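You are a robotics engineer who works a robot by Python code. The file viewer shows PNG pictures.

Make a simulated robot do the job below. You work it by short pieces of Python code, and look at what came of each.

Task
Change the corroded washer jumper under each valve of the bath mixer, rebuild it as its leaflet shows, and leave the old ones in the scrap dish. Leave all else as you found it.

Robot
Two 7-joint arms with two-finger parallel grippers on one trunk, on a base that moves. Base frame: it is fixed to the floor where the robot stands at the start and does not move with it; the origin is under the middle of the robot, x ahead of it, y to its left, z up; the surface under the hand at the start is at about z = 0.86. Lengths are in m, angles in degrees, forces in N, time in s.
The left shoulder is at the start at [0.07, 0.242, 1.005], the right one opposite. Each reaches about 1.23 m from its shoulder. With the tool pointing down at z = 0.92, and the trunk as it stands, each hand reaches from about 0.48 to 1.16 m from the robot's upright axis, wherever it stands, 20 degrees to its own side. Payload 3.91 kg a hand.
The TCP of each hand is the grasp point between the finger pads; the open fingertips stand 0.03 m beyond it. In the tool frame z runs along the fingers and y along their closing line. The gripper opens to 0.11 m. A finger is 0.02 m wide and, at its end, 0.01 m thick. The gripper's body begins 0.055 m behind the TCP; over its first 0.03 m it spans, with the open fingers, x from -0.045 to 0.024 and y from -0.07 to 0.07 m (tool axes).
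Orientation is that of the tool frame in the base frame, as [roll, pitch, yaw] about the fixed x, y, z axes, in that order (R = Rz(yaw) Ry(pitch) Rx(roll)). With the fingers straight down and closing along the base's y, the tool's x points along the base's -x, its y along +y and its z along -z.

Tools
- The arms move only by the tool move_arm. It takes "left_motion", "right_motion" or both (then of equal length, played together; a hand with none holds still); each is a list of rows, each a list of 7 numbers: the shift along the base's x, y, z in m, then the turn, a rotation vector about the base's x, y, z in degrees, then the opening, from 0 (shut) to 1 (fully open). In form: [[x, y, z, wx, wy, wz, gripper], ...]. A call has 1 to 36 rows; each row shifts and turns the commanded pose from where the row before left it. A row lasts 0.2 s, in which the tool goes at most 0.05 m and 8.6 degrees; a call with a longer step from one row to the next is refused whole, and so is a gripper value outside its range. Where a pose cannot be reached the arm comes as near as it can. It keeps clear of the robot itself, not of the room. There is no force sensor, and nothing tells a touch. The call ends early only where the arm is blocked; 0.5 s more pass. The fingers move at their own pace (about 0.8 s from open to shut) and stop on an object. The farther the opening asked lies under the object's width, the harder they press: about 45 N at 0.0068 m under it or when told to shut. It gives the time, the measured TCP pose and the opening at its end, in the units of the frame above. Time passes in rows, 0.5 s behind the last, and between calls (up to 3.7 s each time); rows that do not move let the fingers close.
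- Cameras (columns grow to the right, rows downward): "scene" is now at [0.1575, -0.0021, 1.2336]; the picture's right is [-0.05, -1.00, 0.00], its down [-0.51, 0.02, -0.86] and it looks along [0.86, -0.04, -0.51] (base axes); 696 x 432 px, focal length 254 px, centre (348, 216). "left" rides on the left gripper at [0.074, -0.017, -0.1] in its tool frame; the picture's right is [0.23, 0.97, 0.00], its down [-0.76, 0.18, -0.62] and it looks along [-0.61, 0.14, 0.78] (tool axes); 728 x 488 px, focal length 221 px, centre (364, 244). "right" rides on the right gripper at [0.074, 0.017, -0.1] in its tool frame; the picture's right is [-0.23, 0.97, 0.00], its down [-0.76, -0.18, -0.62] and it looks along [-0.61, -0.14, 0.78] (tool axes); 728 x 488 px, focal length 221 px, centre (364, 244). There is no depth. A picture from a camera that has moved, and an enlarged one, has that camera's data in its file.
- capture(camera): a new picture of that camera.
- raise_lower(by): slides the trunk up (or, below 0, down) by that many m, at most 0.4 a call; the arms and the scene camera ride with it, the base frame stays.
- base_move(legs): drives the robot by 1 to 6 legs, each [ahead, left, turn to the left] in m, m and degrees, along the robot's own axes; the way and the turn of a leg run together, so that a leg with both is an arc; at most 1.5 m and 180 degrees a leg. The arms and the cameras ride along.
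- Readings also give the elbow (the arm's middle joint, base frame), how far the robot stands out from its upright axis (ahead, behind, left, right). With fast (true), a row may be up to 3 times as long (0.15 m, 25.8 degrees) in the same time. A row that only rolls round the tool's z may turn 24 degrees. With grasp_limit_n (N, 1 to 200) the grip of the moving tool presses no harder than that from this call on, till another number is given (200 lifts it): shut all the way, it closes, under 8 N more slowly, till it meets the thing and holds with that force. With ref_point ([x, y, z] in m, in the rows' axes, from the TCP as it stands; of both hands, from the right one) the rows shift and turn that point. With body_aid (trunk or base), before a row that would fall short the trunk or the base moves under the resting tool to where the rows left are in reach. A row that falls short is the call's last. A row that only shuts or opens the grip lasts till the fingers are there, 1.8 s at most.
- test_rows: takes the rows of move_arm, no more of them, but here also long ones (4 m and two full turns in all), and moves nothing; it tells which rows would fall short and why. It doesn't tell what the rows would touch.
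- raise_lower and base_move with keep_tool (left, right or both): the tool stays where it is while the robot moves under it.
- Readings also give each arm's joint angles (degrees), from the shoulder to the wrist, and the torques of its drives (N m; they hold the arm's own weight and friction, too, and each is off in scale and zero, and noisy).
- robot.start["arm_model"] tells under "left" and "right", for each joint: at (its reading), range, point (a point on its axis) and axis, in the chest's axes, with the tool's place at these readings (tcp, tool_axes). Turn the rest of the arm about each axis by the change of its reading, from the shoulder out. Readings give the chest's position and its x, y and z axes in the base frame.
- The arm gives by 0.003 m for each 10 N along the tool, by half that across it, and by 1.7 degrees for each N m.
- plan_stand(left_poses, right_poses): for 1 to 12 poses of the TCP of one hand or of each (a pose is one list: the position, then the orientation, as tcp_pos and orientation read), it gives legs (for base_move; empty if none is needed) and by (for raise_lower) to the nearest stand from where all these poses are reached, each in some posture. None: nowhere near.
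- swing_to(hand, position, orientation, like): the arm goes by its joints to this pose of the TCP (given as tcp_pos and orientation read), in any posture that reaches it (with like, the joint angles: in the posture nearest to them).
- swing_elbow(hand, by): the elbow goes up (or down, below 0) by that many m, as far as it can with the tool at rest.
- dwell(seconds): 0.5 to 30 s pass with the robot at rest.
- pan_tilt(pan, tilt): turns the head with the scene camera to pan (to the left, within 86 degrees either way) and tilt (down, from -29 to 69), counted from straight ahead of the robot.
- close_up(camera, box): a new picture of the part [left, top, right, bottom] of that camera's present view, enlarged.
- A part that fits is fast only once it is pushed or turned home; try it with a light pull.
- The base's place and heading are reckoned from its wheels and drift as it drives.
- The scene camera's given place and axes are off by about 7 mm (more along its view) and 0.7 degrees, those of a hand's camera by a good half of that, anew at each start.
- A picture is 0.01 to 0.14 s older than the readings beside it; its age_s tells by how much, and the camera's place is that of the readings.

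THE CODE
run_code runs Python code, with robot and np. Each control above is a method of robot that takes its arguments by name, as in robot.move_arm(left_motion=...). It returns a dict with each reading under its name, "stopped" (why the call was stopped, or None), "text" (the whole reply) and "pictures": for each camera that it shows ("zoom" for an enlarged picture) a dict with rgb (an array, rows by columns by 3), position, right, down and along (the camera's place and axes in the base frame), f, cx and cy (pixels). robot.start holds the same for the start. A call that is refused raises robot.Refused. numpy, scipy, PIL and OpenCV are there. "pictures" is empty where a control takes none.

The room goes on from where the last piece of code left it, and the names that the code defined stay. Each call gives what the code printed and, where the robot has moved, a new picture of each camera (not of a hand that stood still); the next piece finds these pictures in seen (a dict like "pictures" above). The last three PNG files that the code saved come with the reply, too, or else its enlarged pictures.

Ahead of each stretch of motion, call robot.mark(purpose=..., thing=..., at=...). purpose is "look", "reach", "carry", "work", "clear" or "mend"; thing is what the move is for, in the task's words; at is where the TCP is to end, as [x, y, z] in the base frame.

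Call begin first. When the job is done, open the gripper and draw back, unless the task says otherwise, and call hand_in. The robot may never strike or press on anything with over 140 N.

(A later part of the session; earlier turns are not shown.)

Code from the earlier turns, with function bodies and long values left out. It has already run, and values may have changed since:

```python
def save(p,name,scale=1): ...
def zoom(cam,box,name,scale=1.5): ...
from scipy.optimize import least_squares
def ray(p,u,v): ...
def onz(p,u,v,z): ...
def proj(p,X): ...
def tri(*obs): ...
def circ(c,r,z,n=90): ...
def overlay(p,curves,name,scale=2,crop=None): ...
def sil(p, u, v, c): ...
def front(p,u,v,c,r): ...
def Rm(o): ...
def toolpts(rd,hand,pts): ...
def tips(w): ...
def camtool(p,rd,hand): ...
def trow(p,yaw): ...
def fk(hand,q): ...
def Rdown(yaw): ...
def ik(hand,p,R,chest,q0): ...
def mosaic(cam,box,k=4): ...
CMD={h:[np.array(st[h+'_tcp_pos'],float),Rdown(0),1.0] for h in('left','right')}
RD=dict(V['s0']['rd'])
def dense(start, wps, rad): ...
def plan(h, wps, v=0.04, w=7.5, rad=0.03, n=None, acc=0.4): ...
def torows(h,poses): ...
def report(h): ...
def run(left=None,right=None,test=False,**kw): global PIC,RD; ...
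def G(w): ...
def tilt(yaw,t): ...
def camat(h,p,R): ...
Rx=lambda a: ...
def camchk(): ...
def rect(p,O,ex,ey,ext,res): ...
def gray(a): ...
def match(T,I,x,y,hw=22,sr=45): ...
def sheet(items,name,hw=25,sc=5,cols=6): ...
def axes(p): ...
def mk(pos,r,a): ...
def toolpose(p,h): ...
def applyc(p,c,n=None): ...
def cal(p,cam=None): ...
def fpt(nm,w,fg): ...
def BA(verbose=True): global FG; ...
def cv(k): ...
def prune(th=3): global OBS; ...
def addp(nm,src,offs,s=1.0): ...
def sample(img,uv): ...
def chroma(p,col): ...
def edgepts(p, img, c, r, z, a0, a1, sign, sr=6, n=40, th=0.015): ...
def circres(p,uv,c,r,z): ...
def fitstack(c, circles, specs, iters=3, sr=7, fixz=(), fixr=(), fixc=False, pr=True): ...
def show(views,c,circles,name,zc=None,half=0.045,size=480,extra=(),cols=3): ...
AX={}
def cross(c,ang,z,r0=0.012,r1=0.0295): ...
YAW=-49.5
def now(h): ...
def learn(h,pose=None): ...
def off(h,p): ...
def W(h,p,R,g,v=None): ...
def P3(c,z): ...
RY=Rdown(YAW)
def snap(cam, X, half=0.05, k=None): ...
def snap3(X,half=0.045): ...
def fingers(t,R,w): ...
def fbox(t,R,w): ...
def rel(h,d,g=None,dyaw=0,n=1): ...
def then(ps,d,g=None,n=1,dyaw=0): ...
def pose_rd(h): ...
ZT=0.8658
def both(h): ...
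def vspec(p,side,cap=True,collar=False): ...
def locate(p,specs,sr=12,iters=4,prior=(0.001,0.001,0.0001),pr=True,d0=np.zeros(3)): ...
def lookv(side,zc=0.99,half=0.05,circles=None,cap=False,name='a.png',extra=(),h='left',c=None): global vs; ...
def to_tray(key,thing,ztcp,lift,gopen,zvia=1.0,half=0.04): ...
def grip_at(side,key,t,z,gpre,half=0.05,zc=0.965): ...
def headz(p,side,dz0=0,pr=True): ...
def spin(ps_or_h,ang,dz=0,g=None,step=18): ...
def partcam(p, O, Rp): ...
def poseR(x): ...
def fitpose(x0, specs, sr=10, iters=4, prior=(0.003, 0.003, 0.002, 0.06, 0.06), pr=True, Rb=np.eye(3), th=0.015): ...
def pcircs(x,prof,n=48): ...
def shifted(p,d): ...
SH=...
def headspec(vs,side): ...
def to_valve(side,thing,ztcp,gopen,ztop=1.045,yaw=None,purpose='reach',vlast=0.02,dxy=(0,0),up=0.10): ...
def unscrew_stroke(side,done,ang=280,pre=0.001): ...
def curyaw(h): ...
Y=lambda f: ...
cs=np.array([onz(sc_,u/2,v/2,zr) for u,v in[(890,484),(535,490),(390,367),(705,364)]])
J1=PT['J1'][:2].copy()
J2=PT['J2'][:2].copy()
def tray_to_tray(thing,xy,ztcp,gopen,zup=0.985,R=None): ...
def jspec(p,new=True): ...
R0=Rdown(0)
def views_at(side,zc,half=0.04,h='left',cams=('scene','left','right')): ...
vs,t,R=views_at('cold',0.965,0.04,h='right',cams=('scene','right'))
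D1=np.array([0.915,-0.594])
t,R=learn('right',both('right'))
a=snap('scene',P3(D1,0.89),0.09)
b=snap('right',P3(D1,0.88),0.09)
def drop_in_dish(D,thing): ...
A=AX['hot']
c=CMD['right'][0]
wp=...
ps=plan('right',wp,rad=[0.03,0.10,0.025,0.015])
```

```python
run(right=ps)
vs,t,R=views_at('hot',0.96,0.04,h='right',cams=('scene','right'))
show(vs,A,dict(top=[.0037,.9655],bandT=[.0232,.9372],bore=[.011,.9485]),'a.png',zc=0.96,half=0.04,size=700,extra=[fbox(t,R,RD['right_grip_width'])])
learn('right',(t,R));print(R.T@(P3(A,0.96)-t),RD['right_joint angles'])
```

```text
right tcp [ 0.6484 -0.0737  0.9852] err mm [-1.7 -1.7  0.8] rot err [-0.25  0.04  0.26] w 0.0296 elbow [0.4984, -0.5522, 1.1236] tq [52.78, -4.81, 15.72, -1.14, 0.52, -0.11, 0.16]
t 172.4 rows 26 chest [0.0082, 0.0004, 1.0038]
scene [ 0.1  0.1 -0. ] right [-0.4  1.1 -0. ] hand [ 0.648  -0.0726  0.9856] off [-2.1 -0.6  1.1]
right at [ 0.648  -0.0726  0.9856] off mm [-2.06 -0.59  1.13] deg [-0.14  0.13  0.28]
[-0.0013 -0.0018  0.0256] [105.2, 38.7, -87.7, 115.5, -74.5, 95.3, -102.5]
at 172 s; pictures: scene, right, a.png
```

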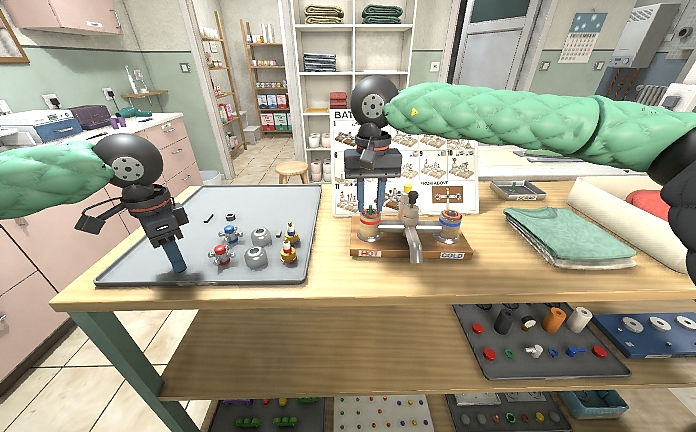

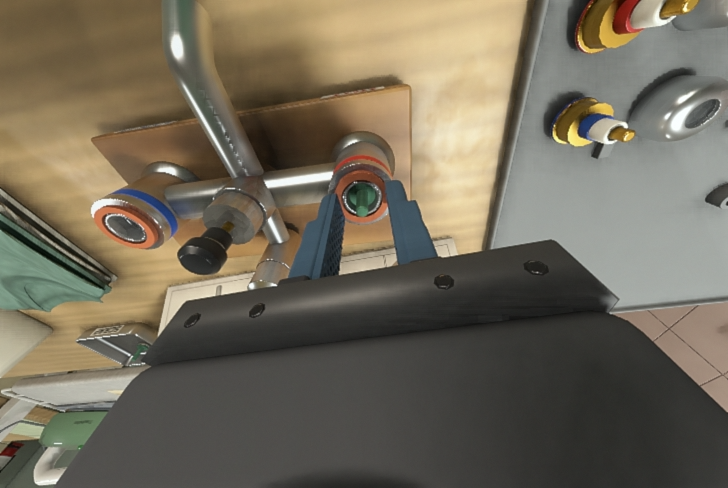

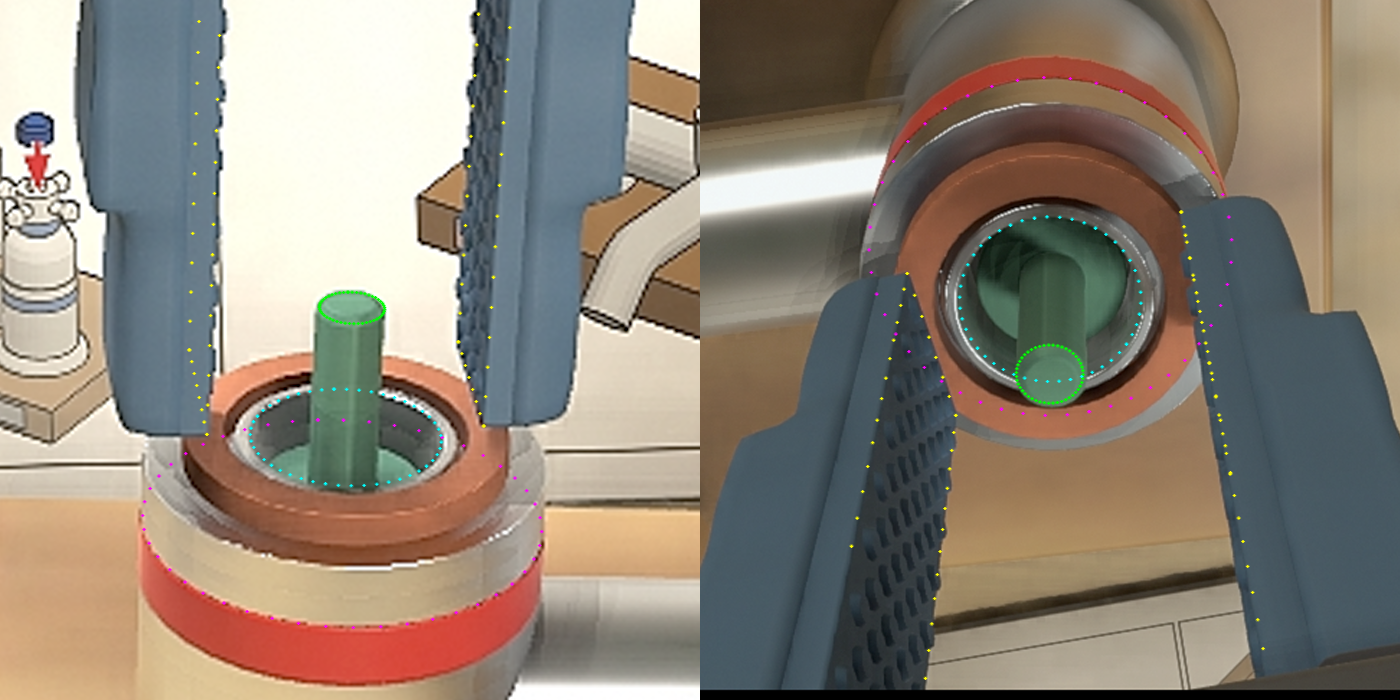

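```python
ps=rel('right',P3(A,0.9837)-t,G(.02));ps=then(ps,[0,0,0],0);run(right=ps)
robot.mark(purpose='carry',thing='corroded washer jumper (hot)',at=[0.873,-0.594,0.9125])
c=CMD['right'][0];run(right=plan('right',[(c+[0,0,0.028],CMD['right'][1],0)],v=0.01))
vs,t,R=views_at('hot',0.965,0.04,h='right',cams=('scene','right'))
show(vs,A,dict(bore=[.011,.9485]),'a.png',zc=0.965,half=0.04,size=700)
```

```text
right tcp [ 0.6496 -0.074   0.983 ] err mm [-1.8 -0.3  0.4] rot err [-0.15 -0.06  0.16] w 0.0068 elbow [0.4976, -0.554, 1.1224] tq [53.42, -5.46, 15.28, -2.68, 0.67, 0.05, 0.21]
t 174.0 rows 2 chest [0.0082, 0.0003, 1.0039]
right tcp [ 0.6502 -0.0744  1.0111] err mm [-1.2 -0.7  0.5] rot err [-0.35 -0.06  0.05] w 0.0068 elbow [0.4992, -0.5502, 1.1334] tq [51.38, -4.53, 15.02, -2.3, 0.59, -0.13, 0.36]
t 175.3 rows 5 chest [0.0082, 0.0005, 1.0038]
scene [ 0.1  0.1 -0. ] right [-0.3  1.  -0. ] hand [ 0.6491 -0.0743  1.0115] off [-2.2 -0.6  1. ]
at 175 s; pictures: scene, right, a.png
```

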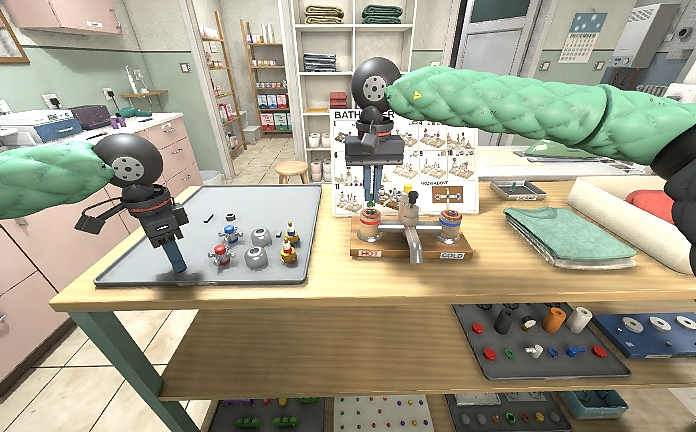

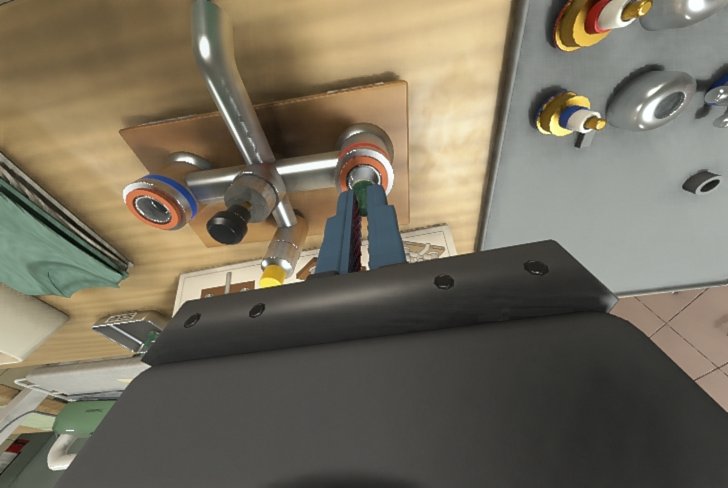

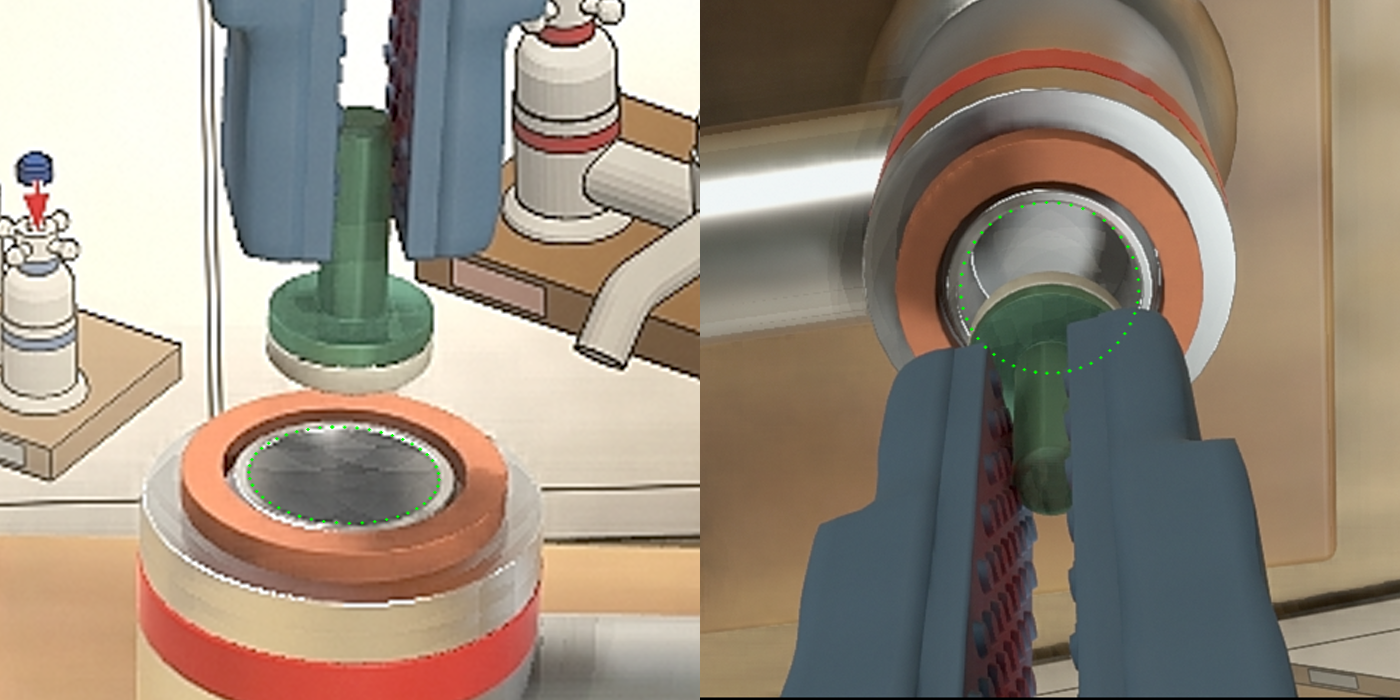

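```python
D2=np.array([0.874,-0.594]);c=CMD['right'][0]
wp=[(np.r_[c[:2]+[-0.003,-0.01],1.08],CMD['right'][1],0,0.03),W('right',[0.64,-0.25,1.075],R0,0),W('right',[0.66,-0.55,1.04],R0,0),W('right',P3(D2,0.995),R0,0),W('right',P3(D2,0.93),R0,0,0.02)]
ps=plan('right',wp,rad=[0.025,0.05,0.10,0.03]);run(right=ps)
learn('right',both('right'))
drop_in_dish(D2,'corroded washer jumper (hot)')
for p,yaw,ro in [([0.54,-0.50,1.10],3,25),([0.55,-0.50,1.12],5,25),([0.54,-0.50,1.10],0,30)]:
    q=camat('right',p,Rx(ro)@Rdown(yaw));print(q['position'],np.round(proj(q,[P3(AX['hot'],.93),P3(AX['hot'],1.03),P3(AX['cold'],.93),P3(AX['cold'],1.03),[0.641,-0.164,0.995]])).tolist())
```

```text
right tcp [ 0.8732 -0.5905  0.9287] err mm [-0.6  0.8  0.1] rot err [-0.06 -0.    0.08] w 0.0068 elbow [0.3764, -0.6875, 1.0461] tq [54.38, -5.88, 15.85, 0.61, 0.42, -0.12, 0.25]
t 180.9 rows 23 chest [0.0072, -0.0005, 1.0043]
right at [ 0.8731 -0.5911  0.9292] off mm [-0.67  0.11  0.56] deg [-0.07 -0.12  0.1 ]
right tcp [ 0.8722 -0.5935  0.9118] err mm [-2.5  0.6 -0.1] rot err [-0.06 -0.    0.08] w 0.0068 elbow [0.3764, -0.6889, 1.0444] tq [52.58, -9.12, 16.59, 0.08, 0.57, -0.18, 0.12]
t 182.0 rows 4 chest [0.0094, -0.001, 1.0039]
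right tcp [ 0.8724 -0.5934  0.9114] err mm [-2.3  0.7 -0.5] rot err [ 0.04 -0.    0.08] w 0.0279 elbow [0.3764, -0.6889, 1.0444] tq [54.41, -7.03, 16.4, 1.12, 0.66, -0.06, 0.34]
t 182.6 rows 1 chest [0.0094, -0.0009, 1.0039]
[ 0.4646 -0.5293  1.196 ] [[537.0, 155.0], [601.0, 168.0], [463.0, 177.0], [520.0, 198.0], [539.0, 175.0]]
[ 0.4741 -0.5317  1.2149] [[524.0, 154.0], [583.0, 167.0], [453.0, 171.0], [505.0, 191.0], [525.0, 171.0]]
[ 0.4654 -0.5342  1.195 ] [[517.0, 145.0], [579.0, 153.0], [450.0, 172.0], [507.0, 187.0], [522.0, 164.0]]
at 183 s; pictures: scene, right, b.png
```

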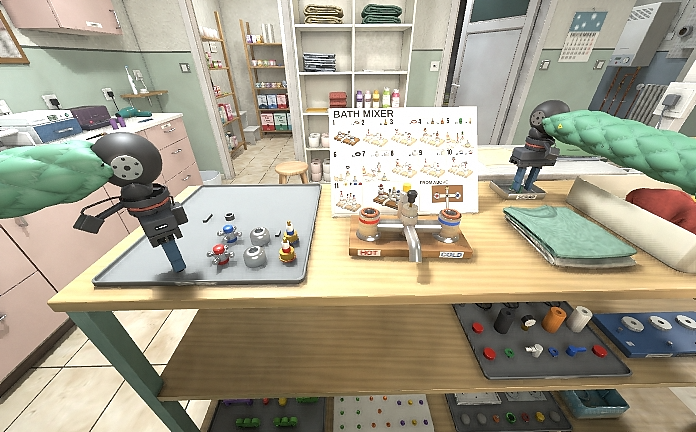

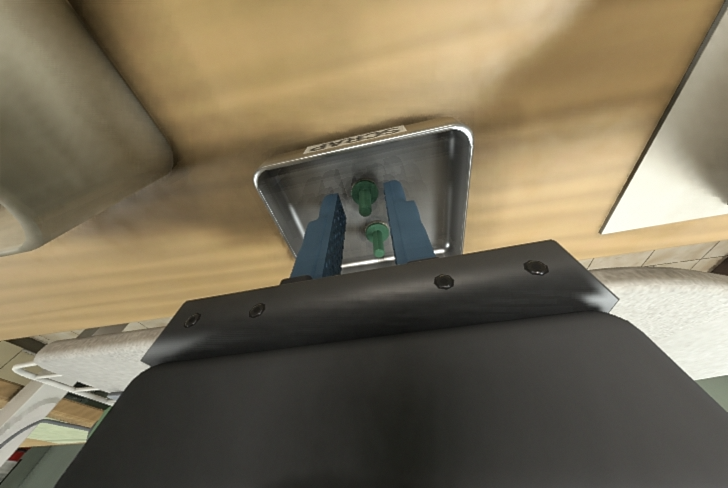

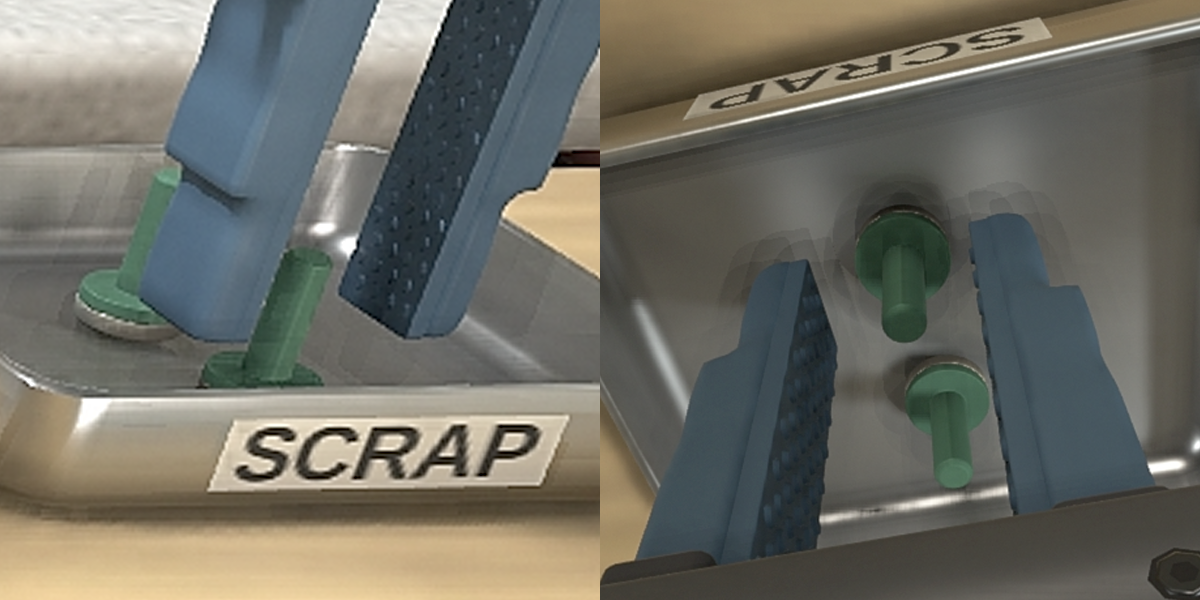

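```python
c=CMD['right'][0];RPK=np.array([0.555,-0.50,1.10])
robot.mark(purpose='clear',thing='corroded washer jumper (hot)',at=RPK.tolist())
wp=[(np.r_[c[:2],0.99],CMD['right'][1],G(.028),0.03),([0.70,-0.56,1.07],Rx(12)@Rdown(1),G(.03)),(RPK,Rx(25)@Rdown(3),G(.03))]
ps=plan('right',wp,rad=[0.03,0.06]);run(right=ps,test=True);run(right=ps)
def qloss(k):
    def f(z):
        m=np.arange(len(z))<len(z)-k
        return np.vstack([np.where(m,np.log1p(z),z),np.where(m,1/(1+z),1),np.where(m,-1/(1+z)**2,0)])
    return f
def fitpose(x0,specs,sr=10,iters=4,prior=(0.003,0.003,0.002,0.06,0.06),pr=True,Rb=np.eye(3),th=0.015):
    x=np.array(x0,float);x0=x.copy();prior=np.array(prior);c0=np.zeros(2)
    for it in range(iters):
        E=[edgepts(partcam(p,x[:3],poseR(x)@Rb),img,c0,r,h,a0,a1,sg,sr=max(sr*(p['f']/np.linalg.norm(p['position']-x[:3])/3000)**0.5/(it+1),2.5),th=th) for p,img,r,h,a0,a1,sg in specs]
        f=lambda y:np.concatenate([circres(partcam(s[0],y[:3],poseR(y)@Rb),e,c0,s[2],s[3])/2 for s,e in zip(specs,E) if len(e)]+[(y-x0)/prior])
        s_=least_squares(f,x,loss=qloss(5),f_scale=0.5,x_scale=[1e-3]*3+[0.03]*2);x=s_.x
    if pr: print('origin',np.round(x[:3],4),'tilt deg',np.round(np.degrees(x[3:]),2),[len(e) for e in E],'med px',round(2*float(np.median(np.abs(s_.fun))),2))
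    return x
t,R=now('left');tb,_=both('left');p=shifted(snap('left',P3(J1,0.885),0.03),tb-t);t=tb
JP=[(.0036,.0297),(.0095,.0064),(.0095,.0038),(.0093,0.0003)]
def jspec(p):
    g=chroma(p,'gold');return [(p,g,.0036,.0297,95,265,-1),(p,g,.0095,.0038,-70,70,-1),(p,g,.0095,.0064,100,150,-1),(p,g,.0095,.0064,-150,-100,-1)]
x=fitpose([*J1,ZT,0,0],jspec(p),prior=(.003,.003,.0001,.001,.001),sr=14)
show([p],x,{},'a.png',zc=0.882,half=0.02,size=700,extra=pcircs(x,JP));print(t,'in tool',R.T@(x[:3]-t))
```

```text
13 rows every row is in reach
right tcp [ 0.5533 -0.5007  1.0988] err mm [-1.7 -0.7 -1.2] rot err [-0.06 -0.24 -0.12] w 0.03 elbow [0.1513, -0.7783, 1.039] tq [24.04, -16.58, 14.35, -1.52, 0.97, -0.47, 0.29]
t 185.7 rows 13 chest [0.0063, -0.001, 1.0035]
origin [0.5745 0.3312 0.8658] tilt deg [0.02 0.02] [40, 40, 40, 40] med px 0.42
[0.5723 0.3286 0.9132] in tool [0.0008 0.0036 0.0473]
at 186 s; pictures: scene, right, a.png
```

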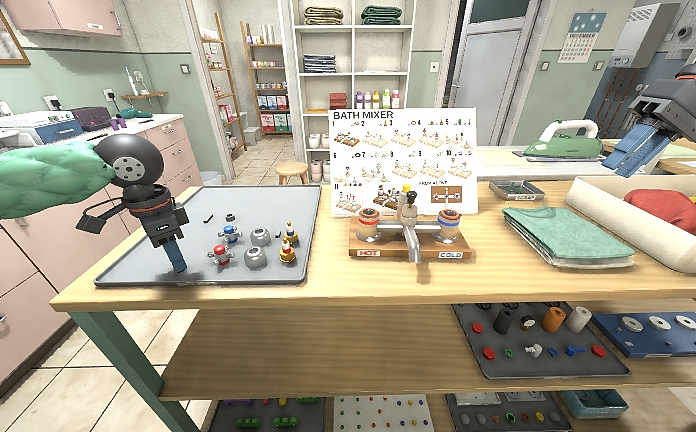

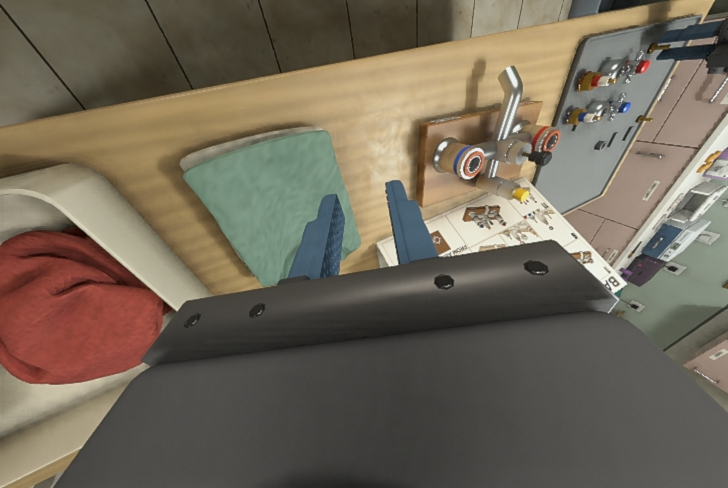

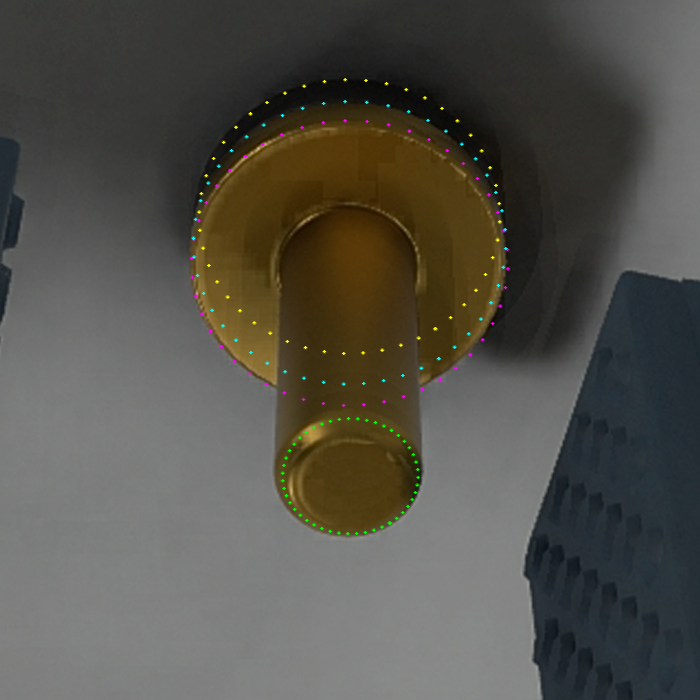

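```python
robot.mark(purpose='reach',thing='new washer jumper',at=P3(x,0.9138).tolist())
ps=rel('left',P3(x,0.9138)-t,G(.02));ps=then(ps,[0,0,0],0);run(left=ps,grasp_limit_n=25)
p=snap('left',P3(J1,0.885),0.03);show([p],x,{},'b.png',zc=0.882,half=0.025,size=500,extra=pcircs(x,JP))
def carry_to_valve(side,thing,ztcp,zend,ztop,dxy=(0,0),yaw=None,up=0.11,zover=1.075):
    yaw=YAW if yaw is None else yaw;c=CMD['left'][0];g=CMD['left'][2];A=AX[side]+dxy;Y=lambda f:Rdown(YAW+(yaw-YAW)*f)
    robot.mark(purpose='carry',thing=thing,at=P3(A,zend).tolist())
    wp=[(c+[0,0,up],CMD['left'][1],g,0.025)]
    if side=='cold': wp+=[W('left',P3(AX['hot']+[-0.005,0.04],zover),Y(0.45),g),W('left',P3(A+[0,0.035],zover),Y(0.9),g)]
    else: wp+=[W('left',P3(A+[0,0.045],ztop+0.012),Y(0.85),g)]
    wp+=[W('left',P3(A,ztop),Y(1),g,0.025),W('left',P3(A,ztcp),Y(1),g,0.015)]
    ps=plan('left',wp,rad=[0.04]+[0.025]*(len(wp)-3)+[0.012]);run(left=ps)
carry_to_valve('hot','new washer jumper (hot)',1.004,0.9835,1.03)
for s_ in('hot','cold'): SH[s_,'right']=np.zeros(3)
vs,t,R=views_at('hot',0.965,0.035);learn('left',(t,R))
def jspec3(vs):
    sp=[]
    for p in vs:
        g=chroma(p,'gold');sp+=[(p,g,.0095,.0038,-60,60,-1)]
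        if p['cam']=='left': sp+=[(p,g,.0036,.0297,120,240,-1)]
        else: sp+=[(p,g,.0095,.0064,95,125,-1),(p,g,.0095,.0064,-125,-95,-1),(p,chroma(p,'lum'),.0092,0.0002,-60,60,1)]
    return sp
x=fitpose([t[0],t[1],t[2]-0.048,0,0],jspec3(vs),prior=(.002,.002,.001,.03,.03),sr=12)
show(vs,x,{},'a.png',zc=0.965,half=0.03,size=510,extra=pcircs(x,JP)+[circ(AX['hot'],.011,.9485,48)]);print('part-axis',(x[:2]-AX['hot'])*1e3,'in tool',R.T@(x[:3]-t))
```

```text
left tcp [0.5746 0.3312 0.9119] err mm [-4.  -1.4 -1.2] rot err [0.13 0.29 0.15] w 0.0067 elbow [0.2762, 0.7372, 1.0717] tq [25.69, -10.64, 13.87, -4.39, 0.29, -0.06, 0.0]
t 187.2 rows 2 chest [0.0064, -0.001, 1.0035]
left tcp [ 0.6502 -0.0747  1.0025] err mm [-3.  -1.1 -0.2] rot err [0.21 0.32 0.15] w 0.0067 elbow [0.5439, 0.4237, 1.1976] tq [41.94, 0.75, 15.79, -7.21, 0.28, -0.03, 0.22]
t 191.2 rows 18 chest [0.0076, -0.003, 1.0034]
scene [ 0.1  0.1 -0. ] left [-1.1  0.9 -0. ] right [0.7 0.7 0. ] hand [ 0.6494 -0.0734  1.0036] off [-3.8  0.2  0.9]
left at [ 0.6494 -0.0734  1.0036] off mm [-3.77  0.25  0.87] deg [0.17 0.18 0.07]
origin [ 0.6491 -0.073   0.9566] tilt deg [-0.28  0.4 ] [40, 40, 40, 40, 38, 40, 40, 40, 40, 37] med px 0.39
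part-axis [-0.1551  1.2857] in tool [0.0003 0.     0.047 ]
at 191 s; pictures: scene, left, b.png, a.png
```

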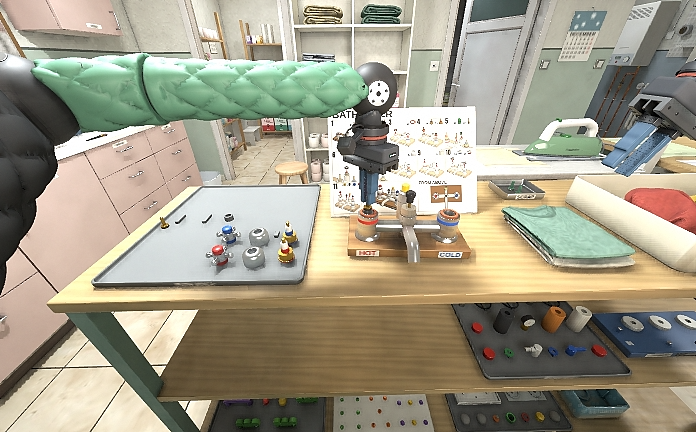

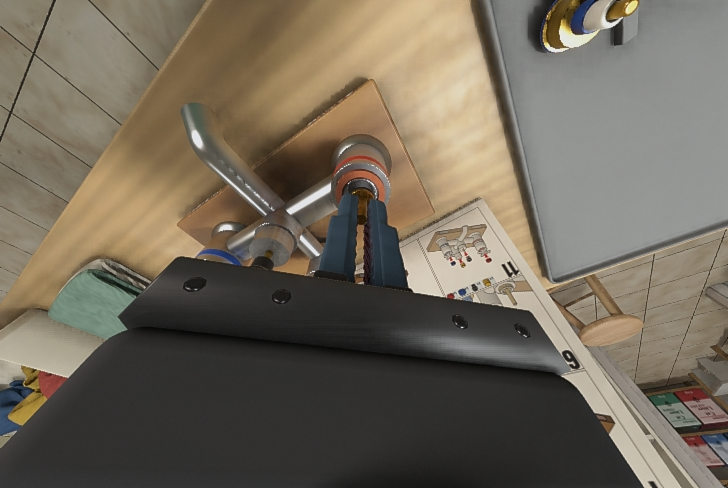

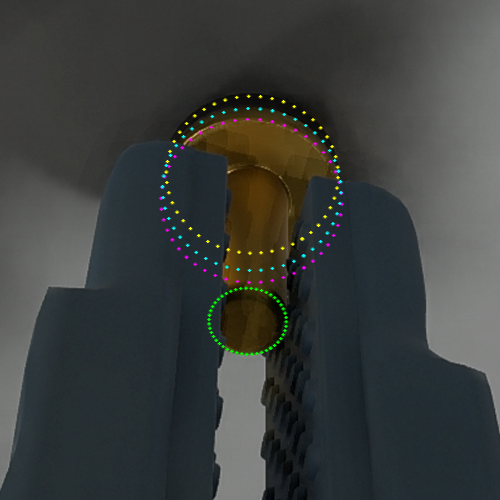

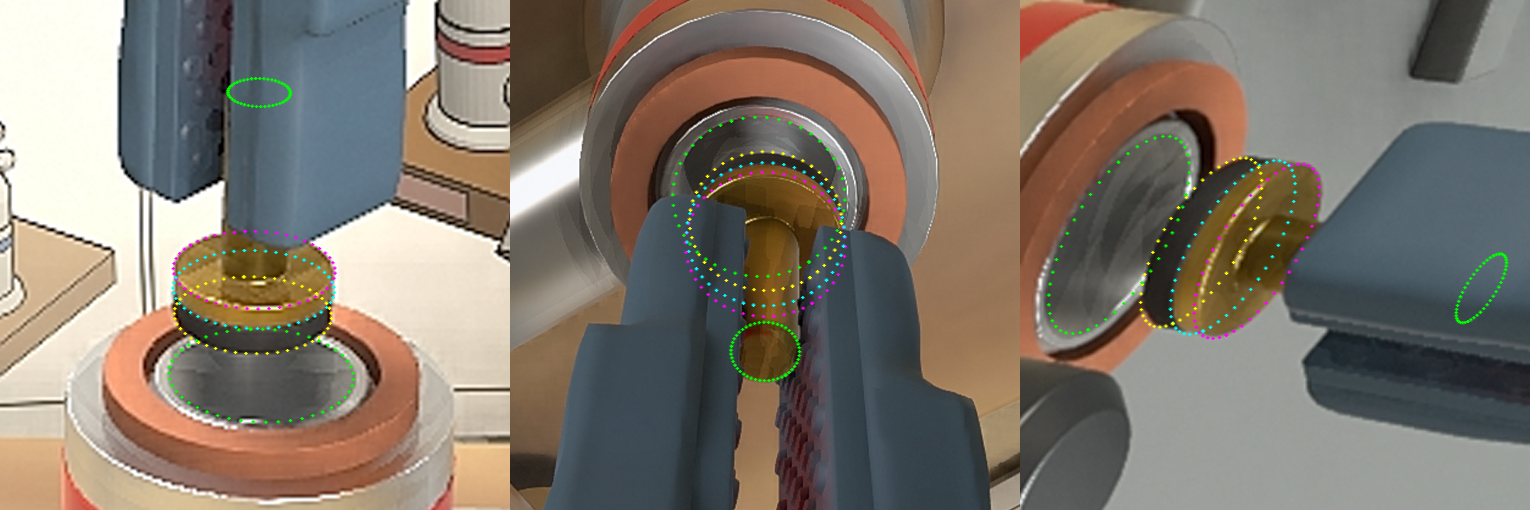

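```python
def jfit(side,name='a.png',zc=0.955):
    global vs,t,R,x
    vs,t,R=views_at(side,zc,0.035)
    x=fitpose(np.r_[t+R@JT,0,0],jspec3(vs),prior=(.001,.001,.001,.01,.01),sr=8)
    show(vs,x,{},name,zc=zc,half=0.03,size=510,extra=pcircs(x,JP)+[circ(AX[side],.011,.9485,48)]);print('part-axis',(x[:2]-AX[side])*1e3,'by hand',((t+R@JT)[:2]-AX[side])*1e3,'z',(t+R@JT)[2])
JT=R.T@(x[:3]-t)
d=AX['hot']-x[:2]
ps=rel('left',[d[0],d[1],-0.003]);ps=then(ps,[0,0,-0.004],n=1);run(left=ps)
jfit('hot')
```

```text
left tcp [ 0.6493 -0.0754  0.9955] err mm [-4.  -0.5 -0.2] rot err [0.21 0.32 0.15] w 0.0067 elbow [0.5466, 0.4178, 1.1925] tq [43.65, 1.16, 15.35, -8.31, 0.11, 0.03, 0.19]
t 191.9 rows 2 chest [0.0076, -0.0031, 1.0033]
scene [ 0.1  0.1 -0. ] left [-0.3  1.  -0. ] right [0.7 0.6 0. ] hand [ 0.6496 -0.075   0.996 ] off [-3.8 -0.1  0.3]
origin [ 0.6493 -0.0746  0.9493] tilt deg [-0.08 -0.14] [40, 40, 40, 40, 38, 38, 40, 37, 40, 40] med px 0.48
part-axis [ 0.0381 -0.262 ] by hand [-0.0042 -0.3214] z 0.9490481116940959
at 192 s; pictures: scene, left, a.png
```

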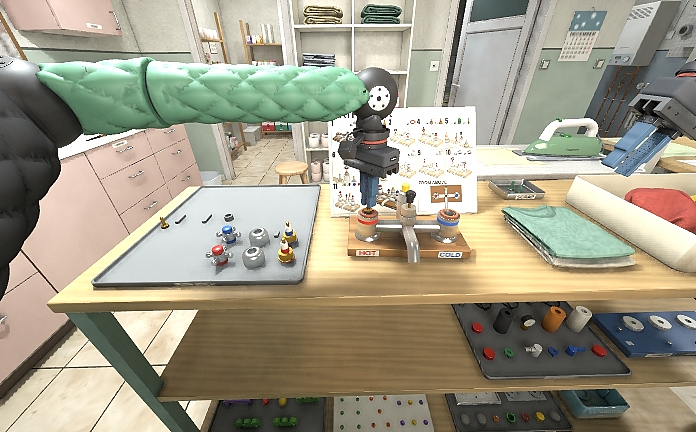

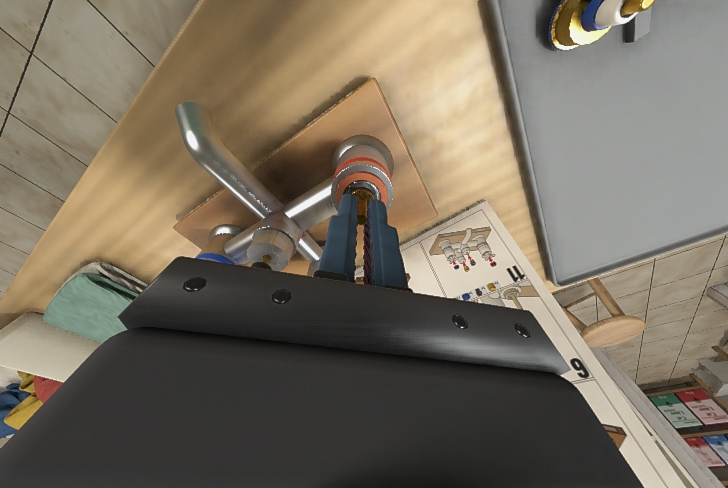

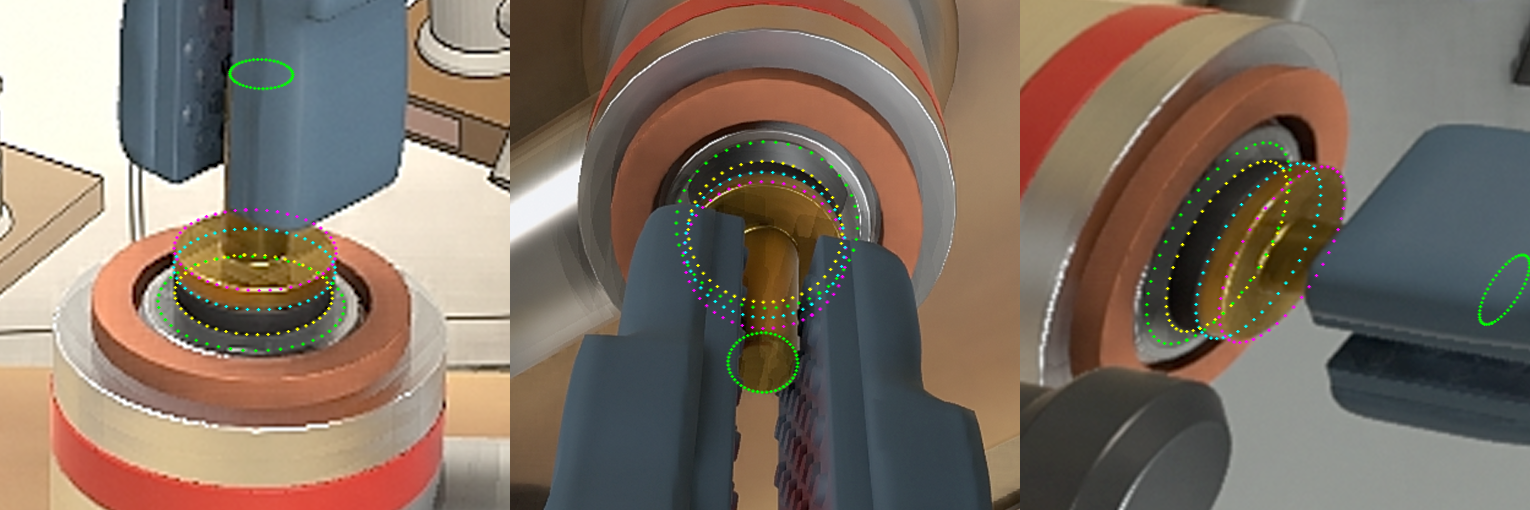

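```python
robot.mark(purpose='work',thing='new washer jumper (hot)',at=P3(AX['hot'],0.9827).tolist())
c=CMD['left'][0];run(left=plan('left',[(c+[0,0.0001,-0.0153],CMD['left'][1],0)],v=0.005))
vs,t,R=views_at('hot',0.955,0.035);print('jumper bottom by hand',t+R@JT)
show(vs,AX['hot'],dict(top=[.0036,.9654],disc=[.0095,.9421]),'a.png',zc=0.955,half=0.03,size=510)
```

```text
left tcp [ 0.6494 -0.075   0.9826] err mm [-3.9 -0.2  2.2] rot err [0.14 0.26 0.15] w 0.0067 elbow [0.5508, 0.4214, 1.1868] tq [38.64, -0.04, 13.08, -6.08, 0.15, -0.04, 0.17]
t 193.2 rows 5 chest [0.0071, -0.003, 1.0035]
scene [ 0.   0.1 -0. ] left [-1.   0.1 -0. ] right [0.7 0.5 0. ] hand [ 0.6487 -0.0748  0.9825] off [-4.7  0.1  2.1]
jumper bottom by hand [ 0.6485 -0.0745  0.9355]
at 193 s; pictures: scene, left, a.png
```

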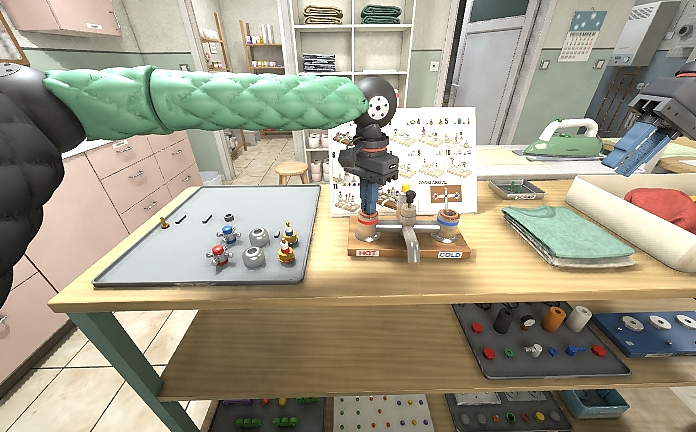

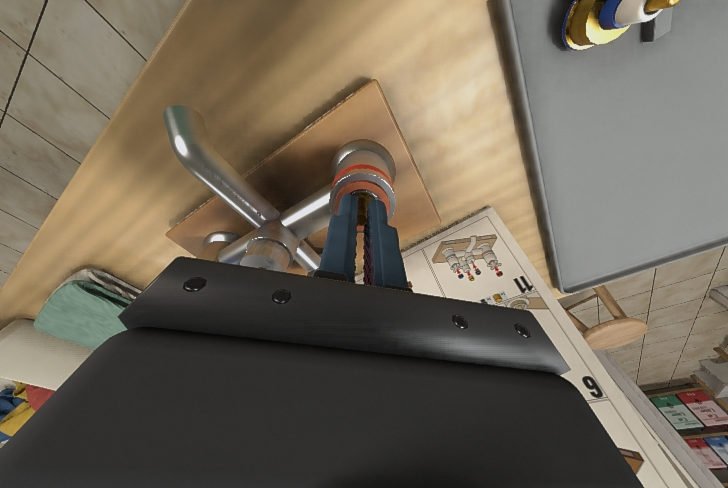

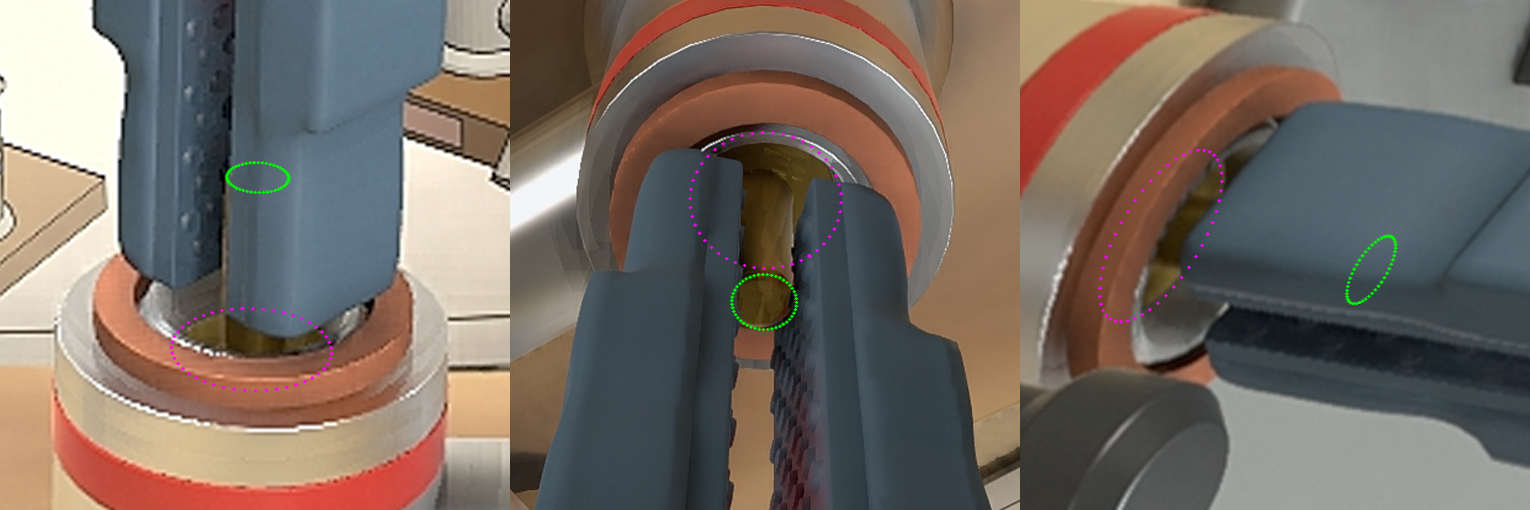

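```python
print('cabinet foot',onz(cv('l0'),1262/.6,470/.6,0),onz(cv('l0'),1085/.6,705/.6,0))
robot.mark(purpose='clear',thing='new washer jumper (hot)',at=P3(AX['hot'],0.983).tolist())
ps=rel('left',[0,0,0.0015]);ps=then(ps,[0,0,0],G(.03));run(left=ps)
vs,t,R=views_at('hot',0.955,0.035)
show(vs,AX['hot'],dict(top=[.0036,.9654],disc=[.0095,.9421]),'a.png',zc=0.955,half=0.03,size=510)
def valve_to_tray(thing,xy,ztcp,gopen,zup=1.045,side='hot',zvia=0.99,y0=None,vlast=0.02):
    c=CMD['left'][0];y0=YAW if y0 is None else y0;Y=lambda f:Rdown(y0+(YAW-y0)*f)
    robot.mark(purpose='reach',thing=thing,at=P3(xy,ztcp).tolist())
    wp=[(np.r_[c[:2],zup+0.015],CMD['left'][1],CMD['left'][2],0.03)]
    if side=='cold': wp+=[W('left',P3(AX['hot']+[-0.005,0.03],zup+0.015),Y(0.55),gopen)]
    wp+=[W('left',P3(xy,zvia),Y(1),gopen),W('left',P3(xy,ztcp),RY,gopen,vlast)]
    ps=plan('left',wp,rad=[0.015]+[0.05]*(len(wp)-3)+[0.035]);run(left=ps)
valve_to_tray('new washer jumper (cold)',J2,0.9138,G(.03),zup=1.01)
t,R=now('left');tb,_=both('left');p=shifted(snap('left',P3(J2,0.885),0.03),tb-t);t=tb;learn('left',(t,R))
x=fitpose([*J2,ZT,0,0],jspec(p),prior=(.003,.003,.0001,.001,.001),sr=14)
show([p],x,{},'b.png',zc=0.882,half=0.025,size=600,extra=pcircs(x,JP));print(t,'in tool',R.T@(x[:3]-t))
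```

```text
cabinet foot [0.8896 1.4756 0.    ] [1.8064 1.4689 0.    ]
left tcp [ 0.6502 -0.076   0.9805] err mm [-3.1 -1.2 -1.4] rot err [0.15 0.4  0.15] w 0.0298 elbow [0.5461, 0.4219, 1.1837] tq [43.19, 1.26, 15.67, -7.1, 0.19, -0.04, 0.17]
t 194.1 rows 2 chest [0.0076, -0.0031, 1.0033]
scene [ 0.   0.2 -0. ] left [-1.1  1.  -0. ] right [0.7 0.7 0. ] hand [ 0.6491 -0.0749  0.9812] off [-4.3 -0.  -0.7]
left tcp [0.746  0.4524 0.9153] err mm [-2.6 -1.3  2.6] rot err [0.17 0.36 0.32] w 0.0298 elbow [0.3163, 0.7194, 1.0759] tq [34.34, -8.72, 16.96, -3.12, 0.33, 0.0, 0.26]
t 198.5 rows 20 chest [0.0071, -0.0001, 1.005]
left at [0.7459 0.4527 0.9147] off mm [-2.74 -0.98  1.92] deg [0.26 0.31 0.24]
origin [0.7462 0.4541 0.8658] tilt deg [0.02 0.02] [40, 40, 40, 40] med px 0.65
[0.7459 0.4527 0.9147] in tool [0.0005 0.0012 0.0489]
at 199 s; pictures: scene, left, a.png, b.png
```

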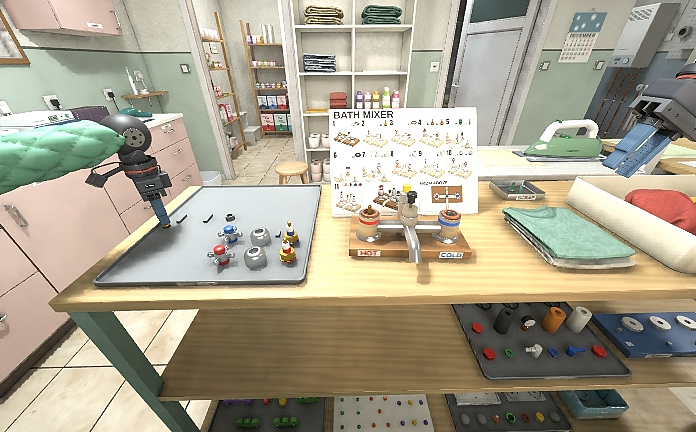

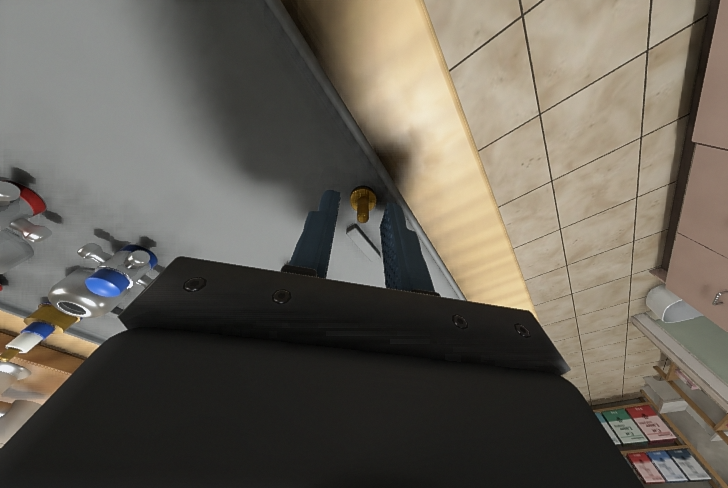

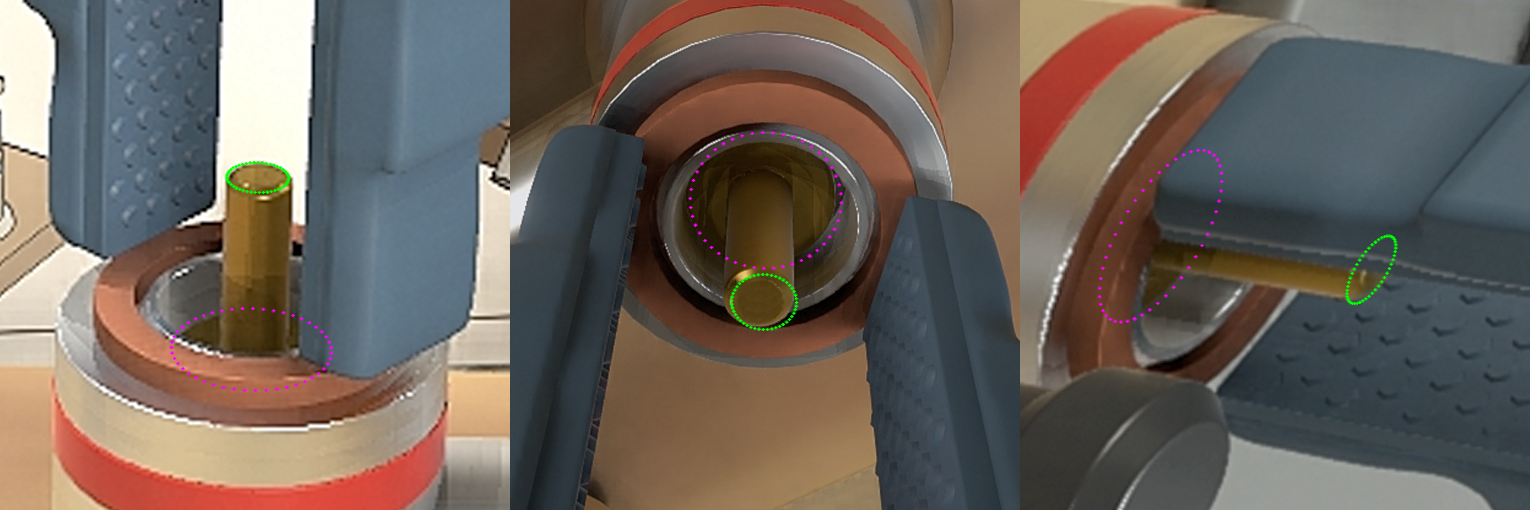

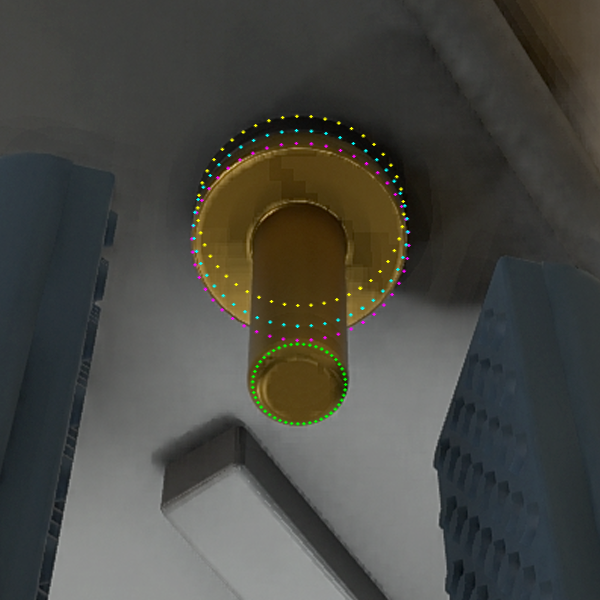

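```python
ps=rel('left',P3(x,0.9143)-t,G(.02));ps=then(ps,[0,0,0],0);run(left=ps)
carry_to_valve('cold','new washer jumper (cold)',1.002,0.9835,1.04,up=0.10)
vs,t,R=views_at('cold',0.965,0.035);learn('left',(t,R))
x=fitpose([t[0],t[1],t[2]-0.048,0,0],jspec3(vs),prior=(.002,.002,.001,.03,.03),sr=12)
show(vs,x,{},'a.png',zc=0.965,half=0.03,size=510,extra=pcircs(x,JP)+[circ(AX['cold'],.011,.9485,48)]);print('part-axis',(x[:2]-AX['cold'])*1e3,'in tool',R.T@(x[:3]-t))
```

```text
left tcp [0.7457 0.4533 0.9145] err mm [-3.2 -1.8  2.1] rot err [-0.   -0.05  0.32] w 0.0068 elbow [0.3175, 0.7224, 1.0728] tq [33.74, -9.05, 15.74, -3.4, 0.15, -0.16, 0.08]
t 199.8 rows 2 chest [0.0069, -0.0002, 1.005]
left tcp [ 0.6347 -0.2538  0.9998] err mm [-2.2 -0.  -0.8] rot err [-0.01  0.11  0.17] w 0.0068 elbow [0.5698, 0.2507, 1.2166] tq [43.35, 6.61, 16.18, -8.95, 0.27, -0.21, 0.24]
t 205.8 rows 27 chest [0.0091, -0.0061, 1.0035]
scene [ 0.2 -0.2  0. ] left [-0.6  0.  -0. ] right [-0.2  0.6  0. ] hand [ 0.6332 -0.254   1.0007] off [-3.6 -0.2  0. ]
left at [ 0.6332 -0.254   1.0007] off mm [-3.64 -0.17  0.02] deg [0.09 0.17 0.03]
origin [ 0.6329 -0.2536  0.9518] tilt deg [0.73 1.55] [40, 40, 40, 40, 39, 40, 40, 33, 40, 40] med px 0.54
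part-axis [-0.0805 -0.0957] in tool [ 0.0003 -0.      0.0489]
at 206 s; pictures: scene, left, a.png
```

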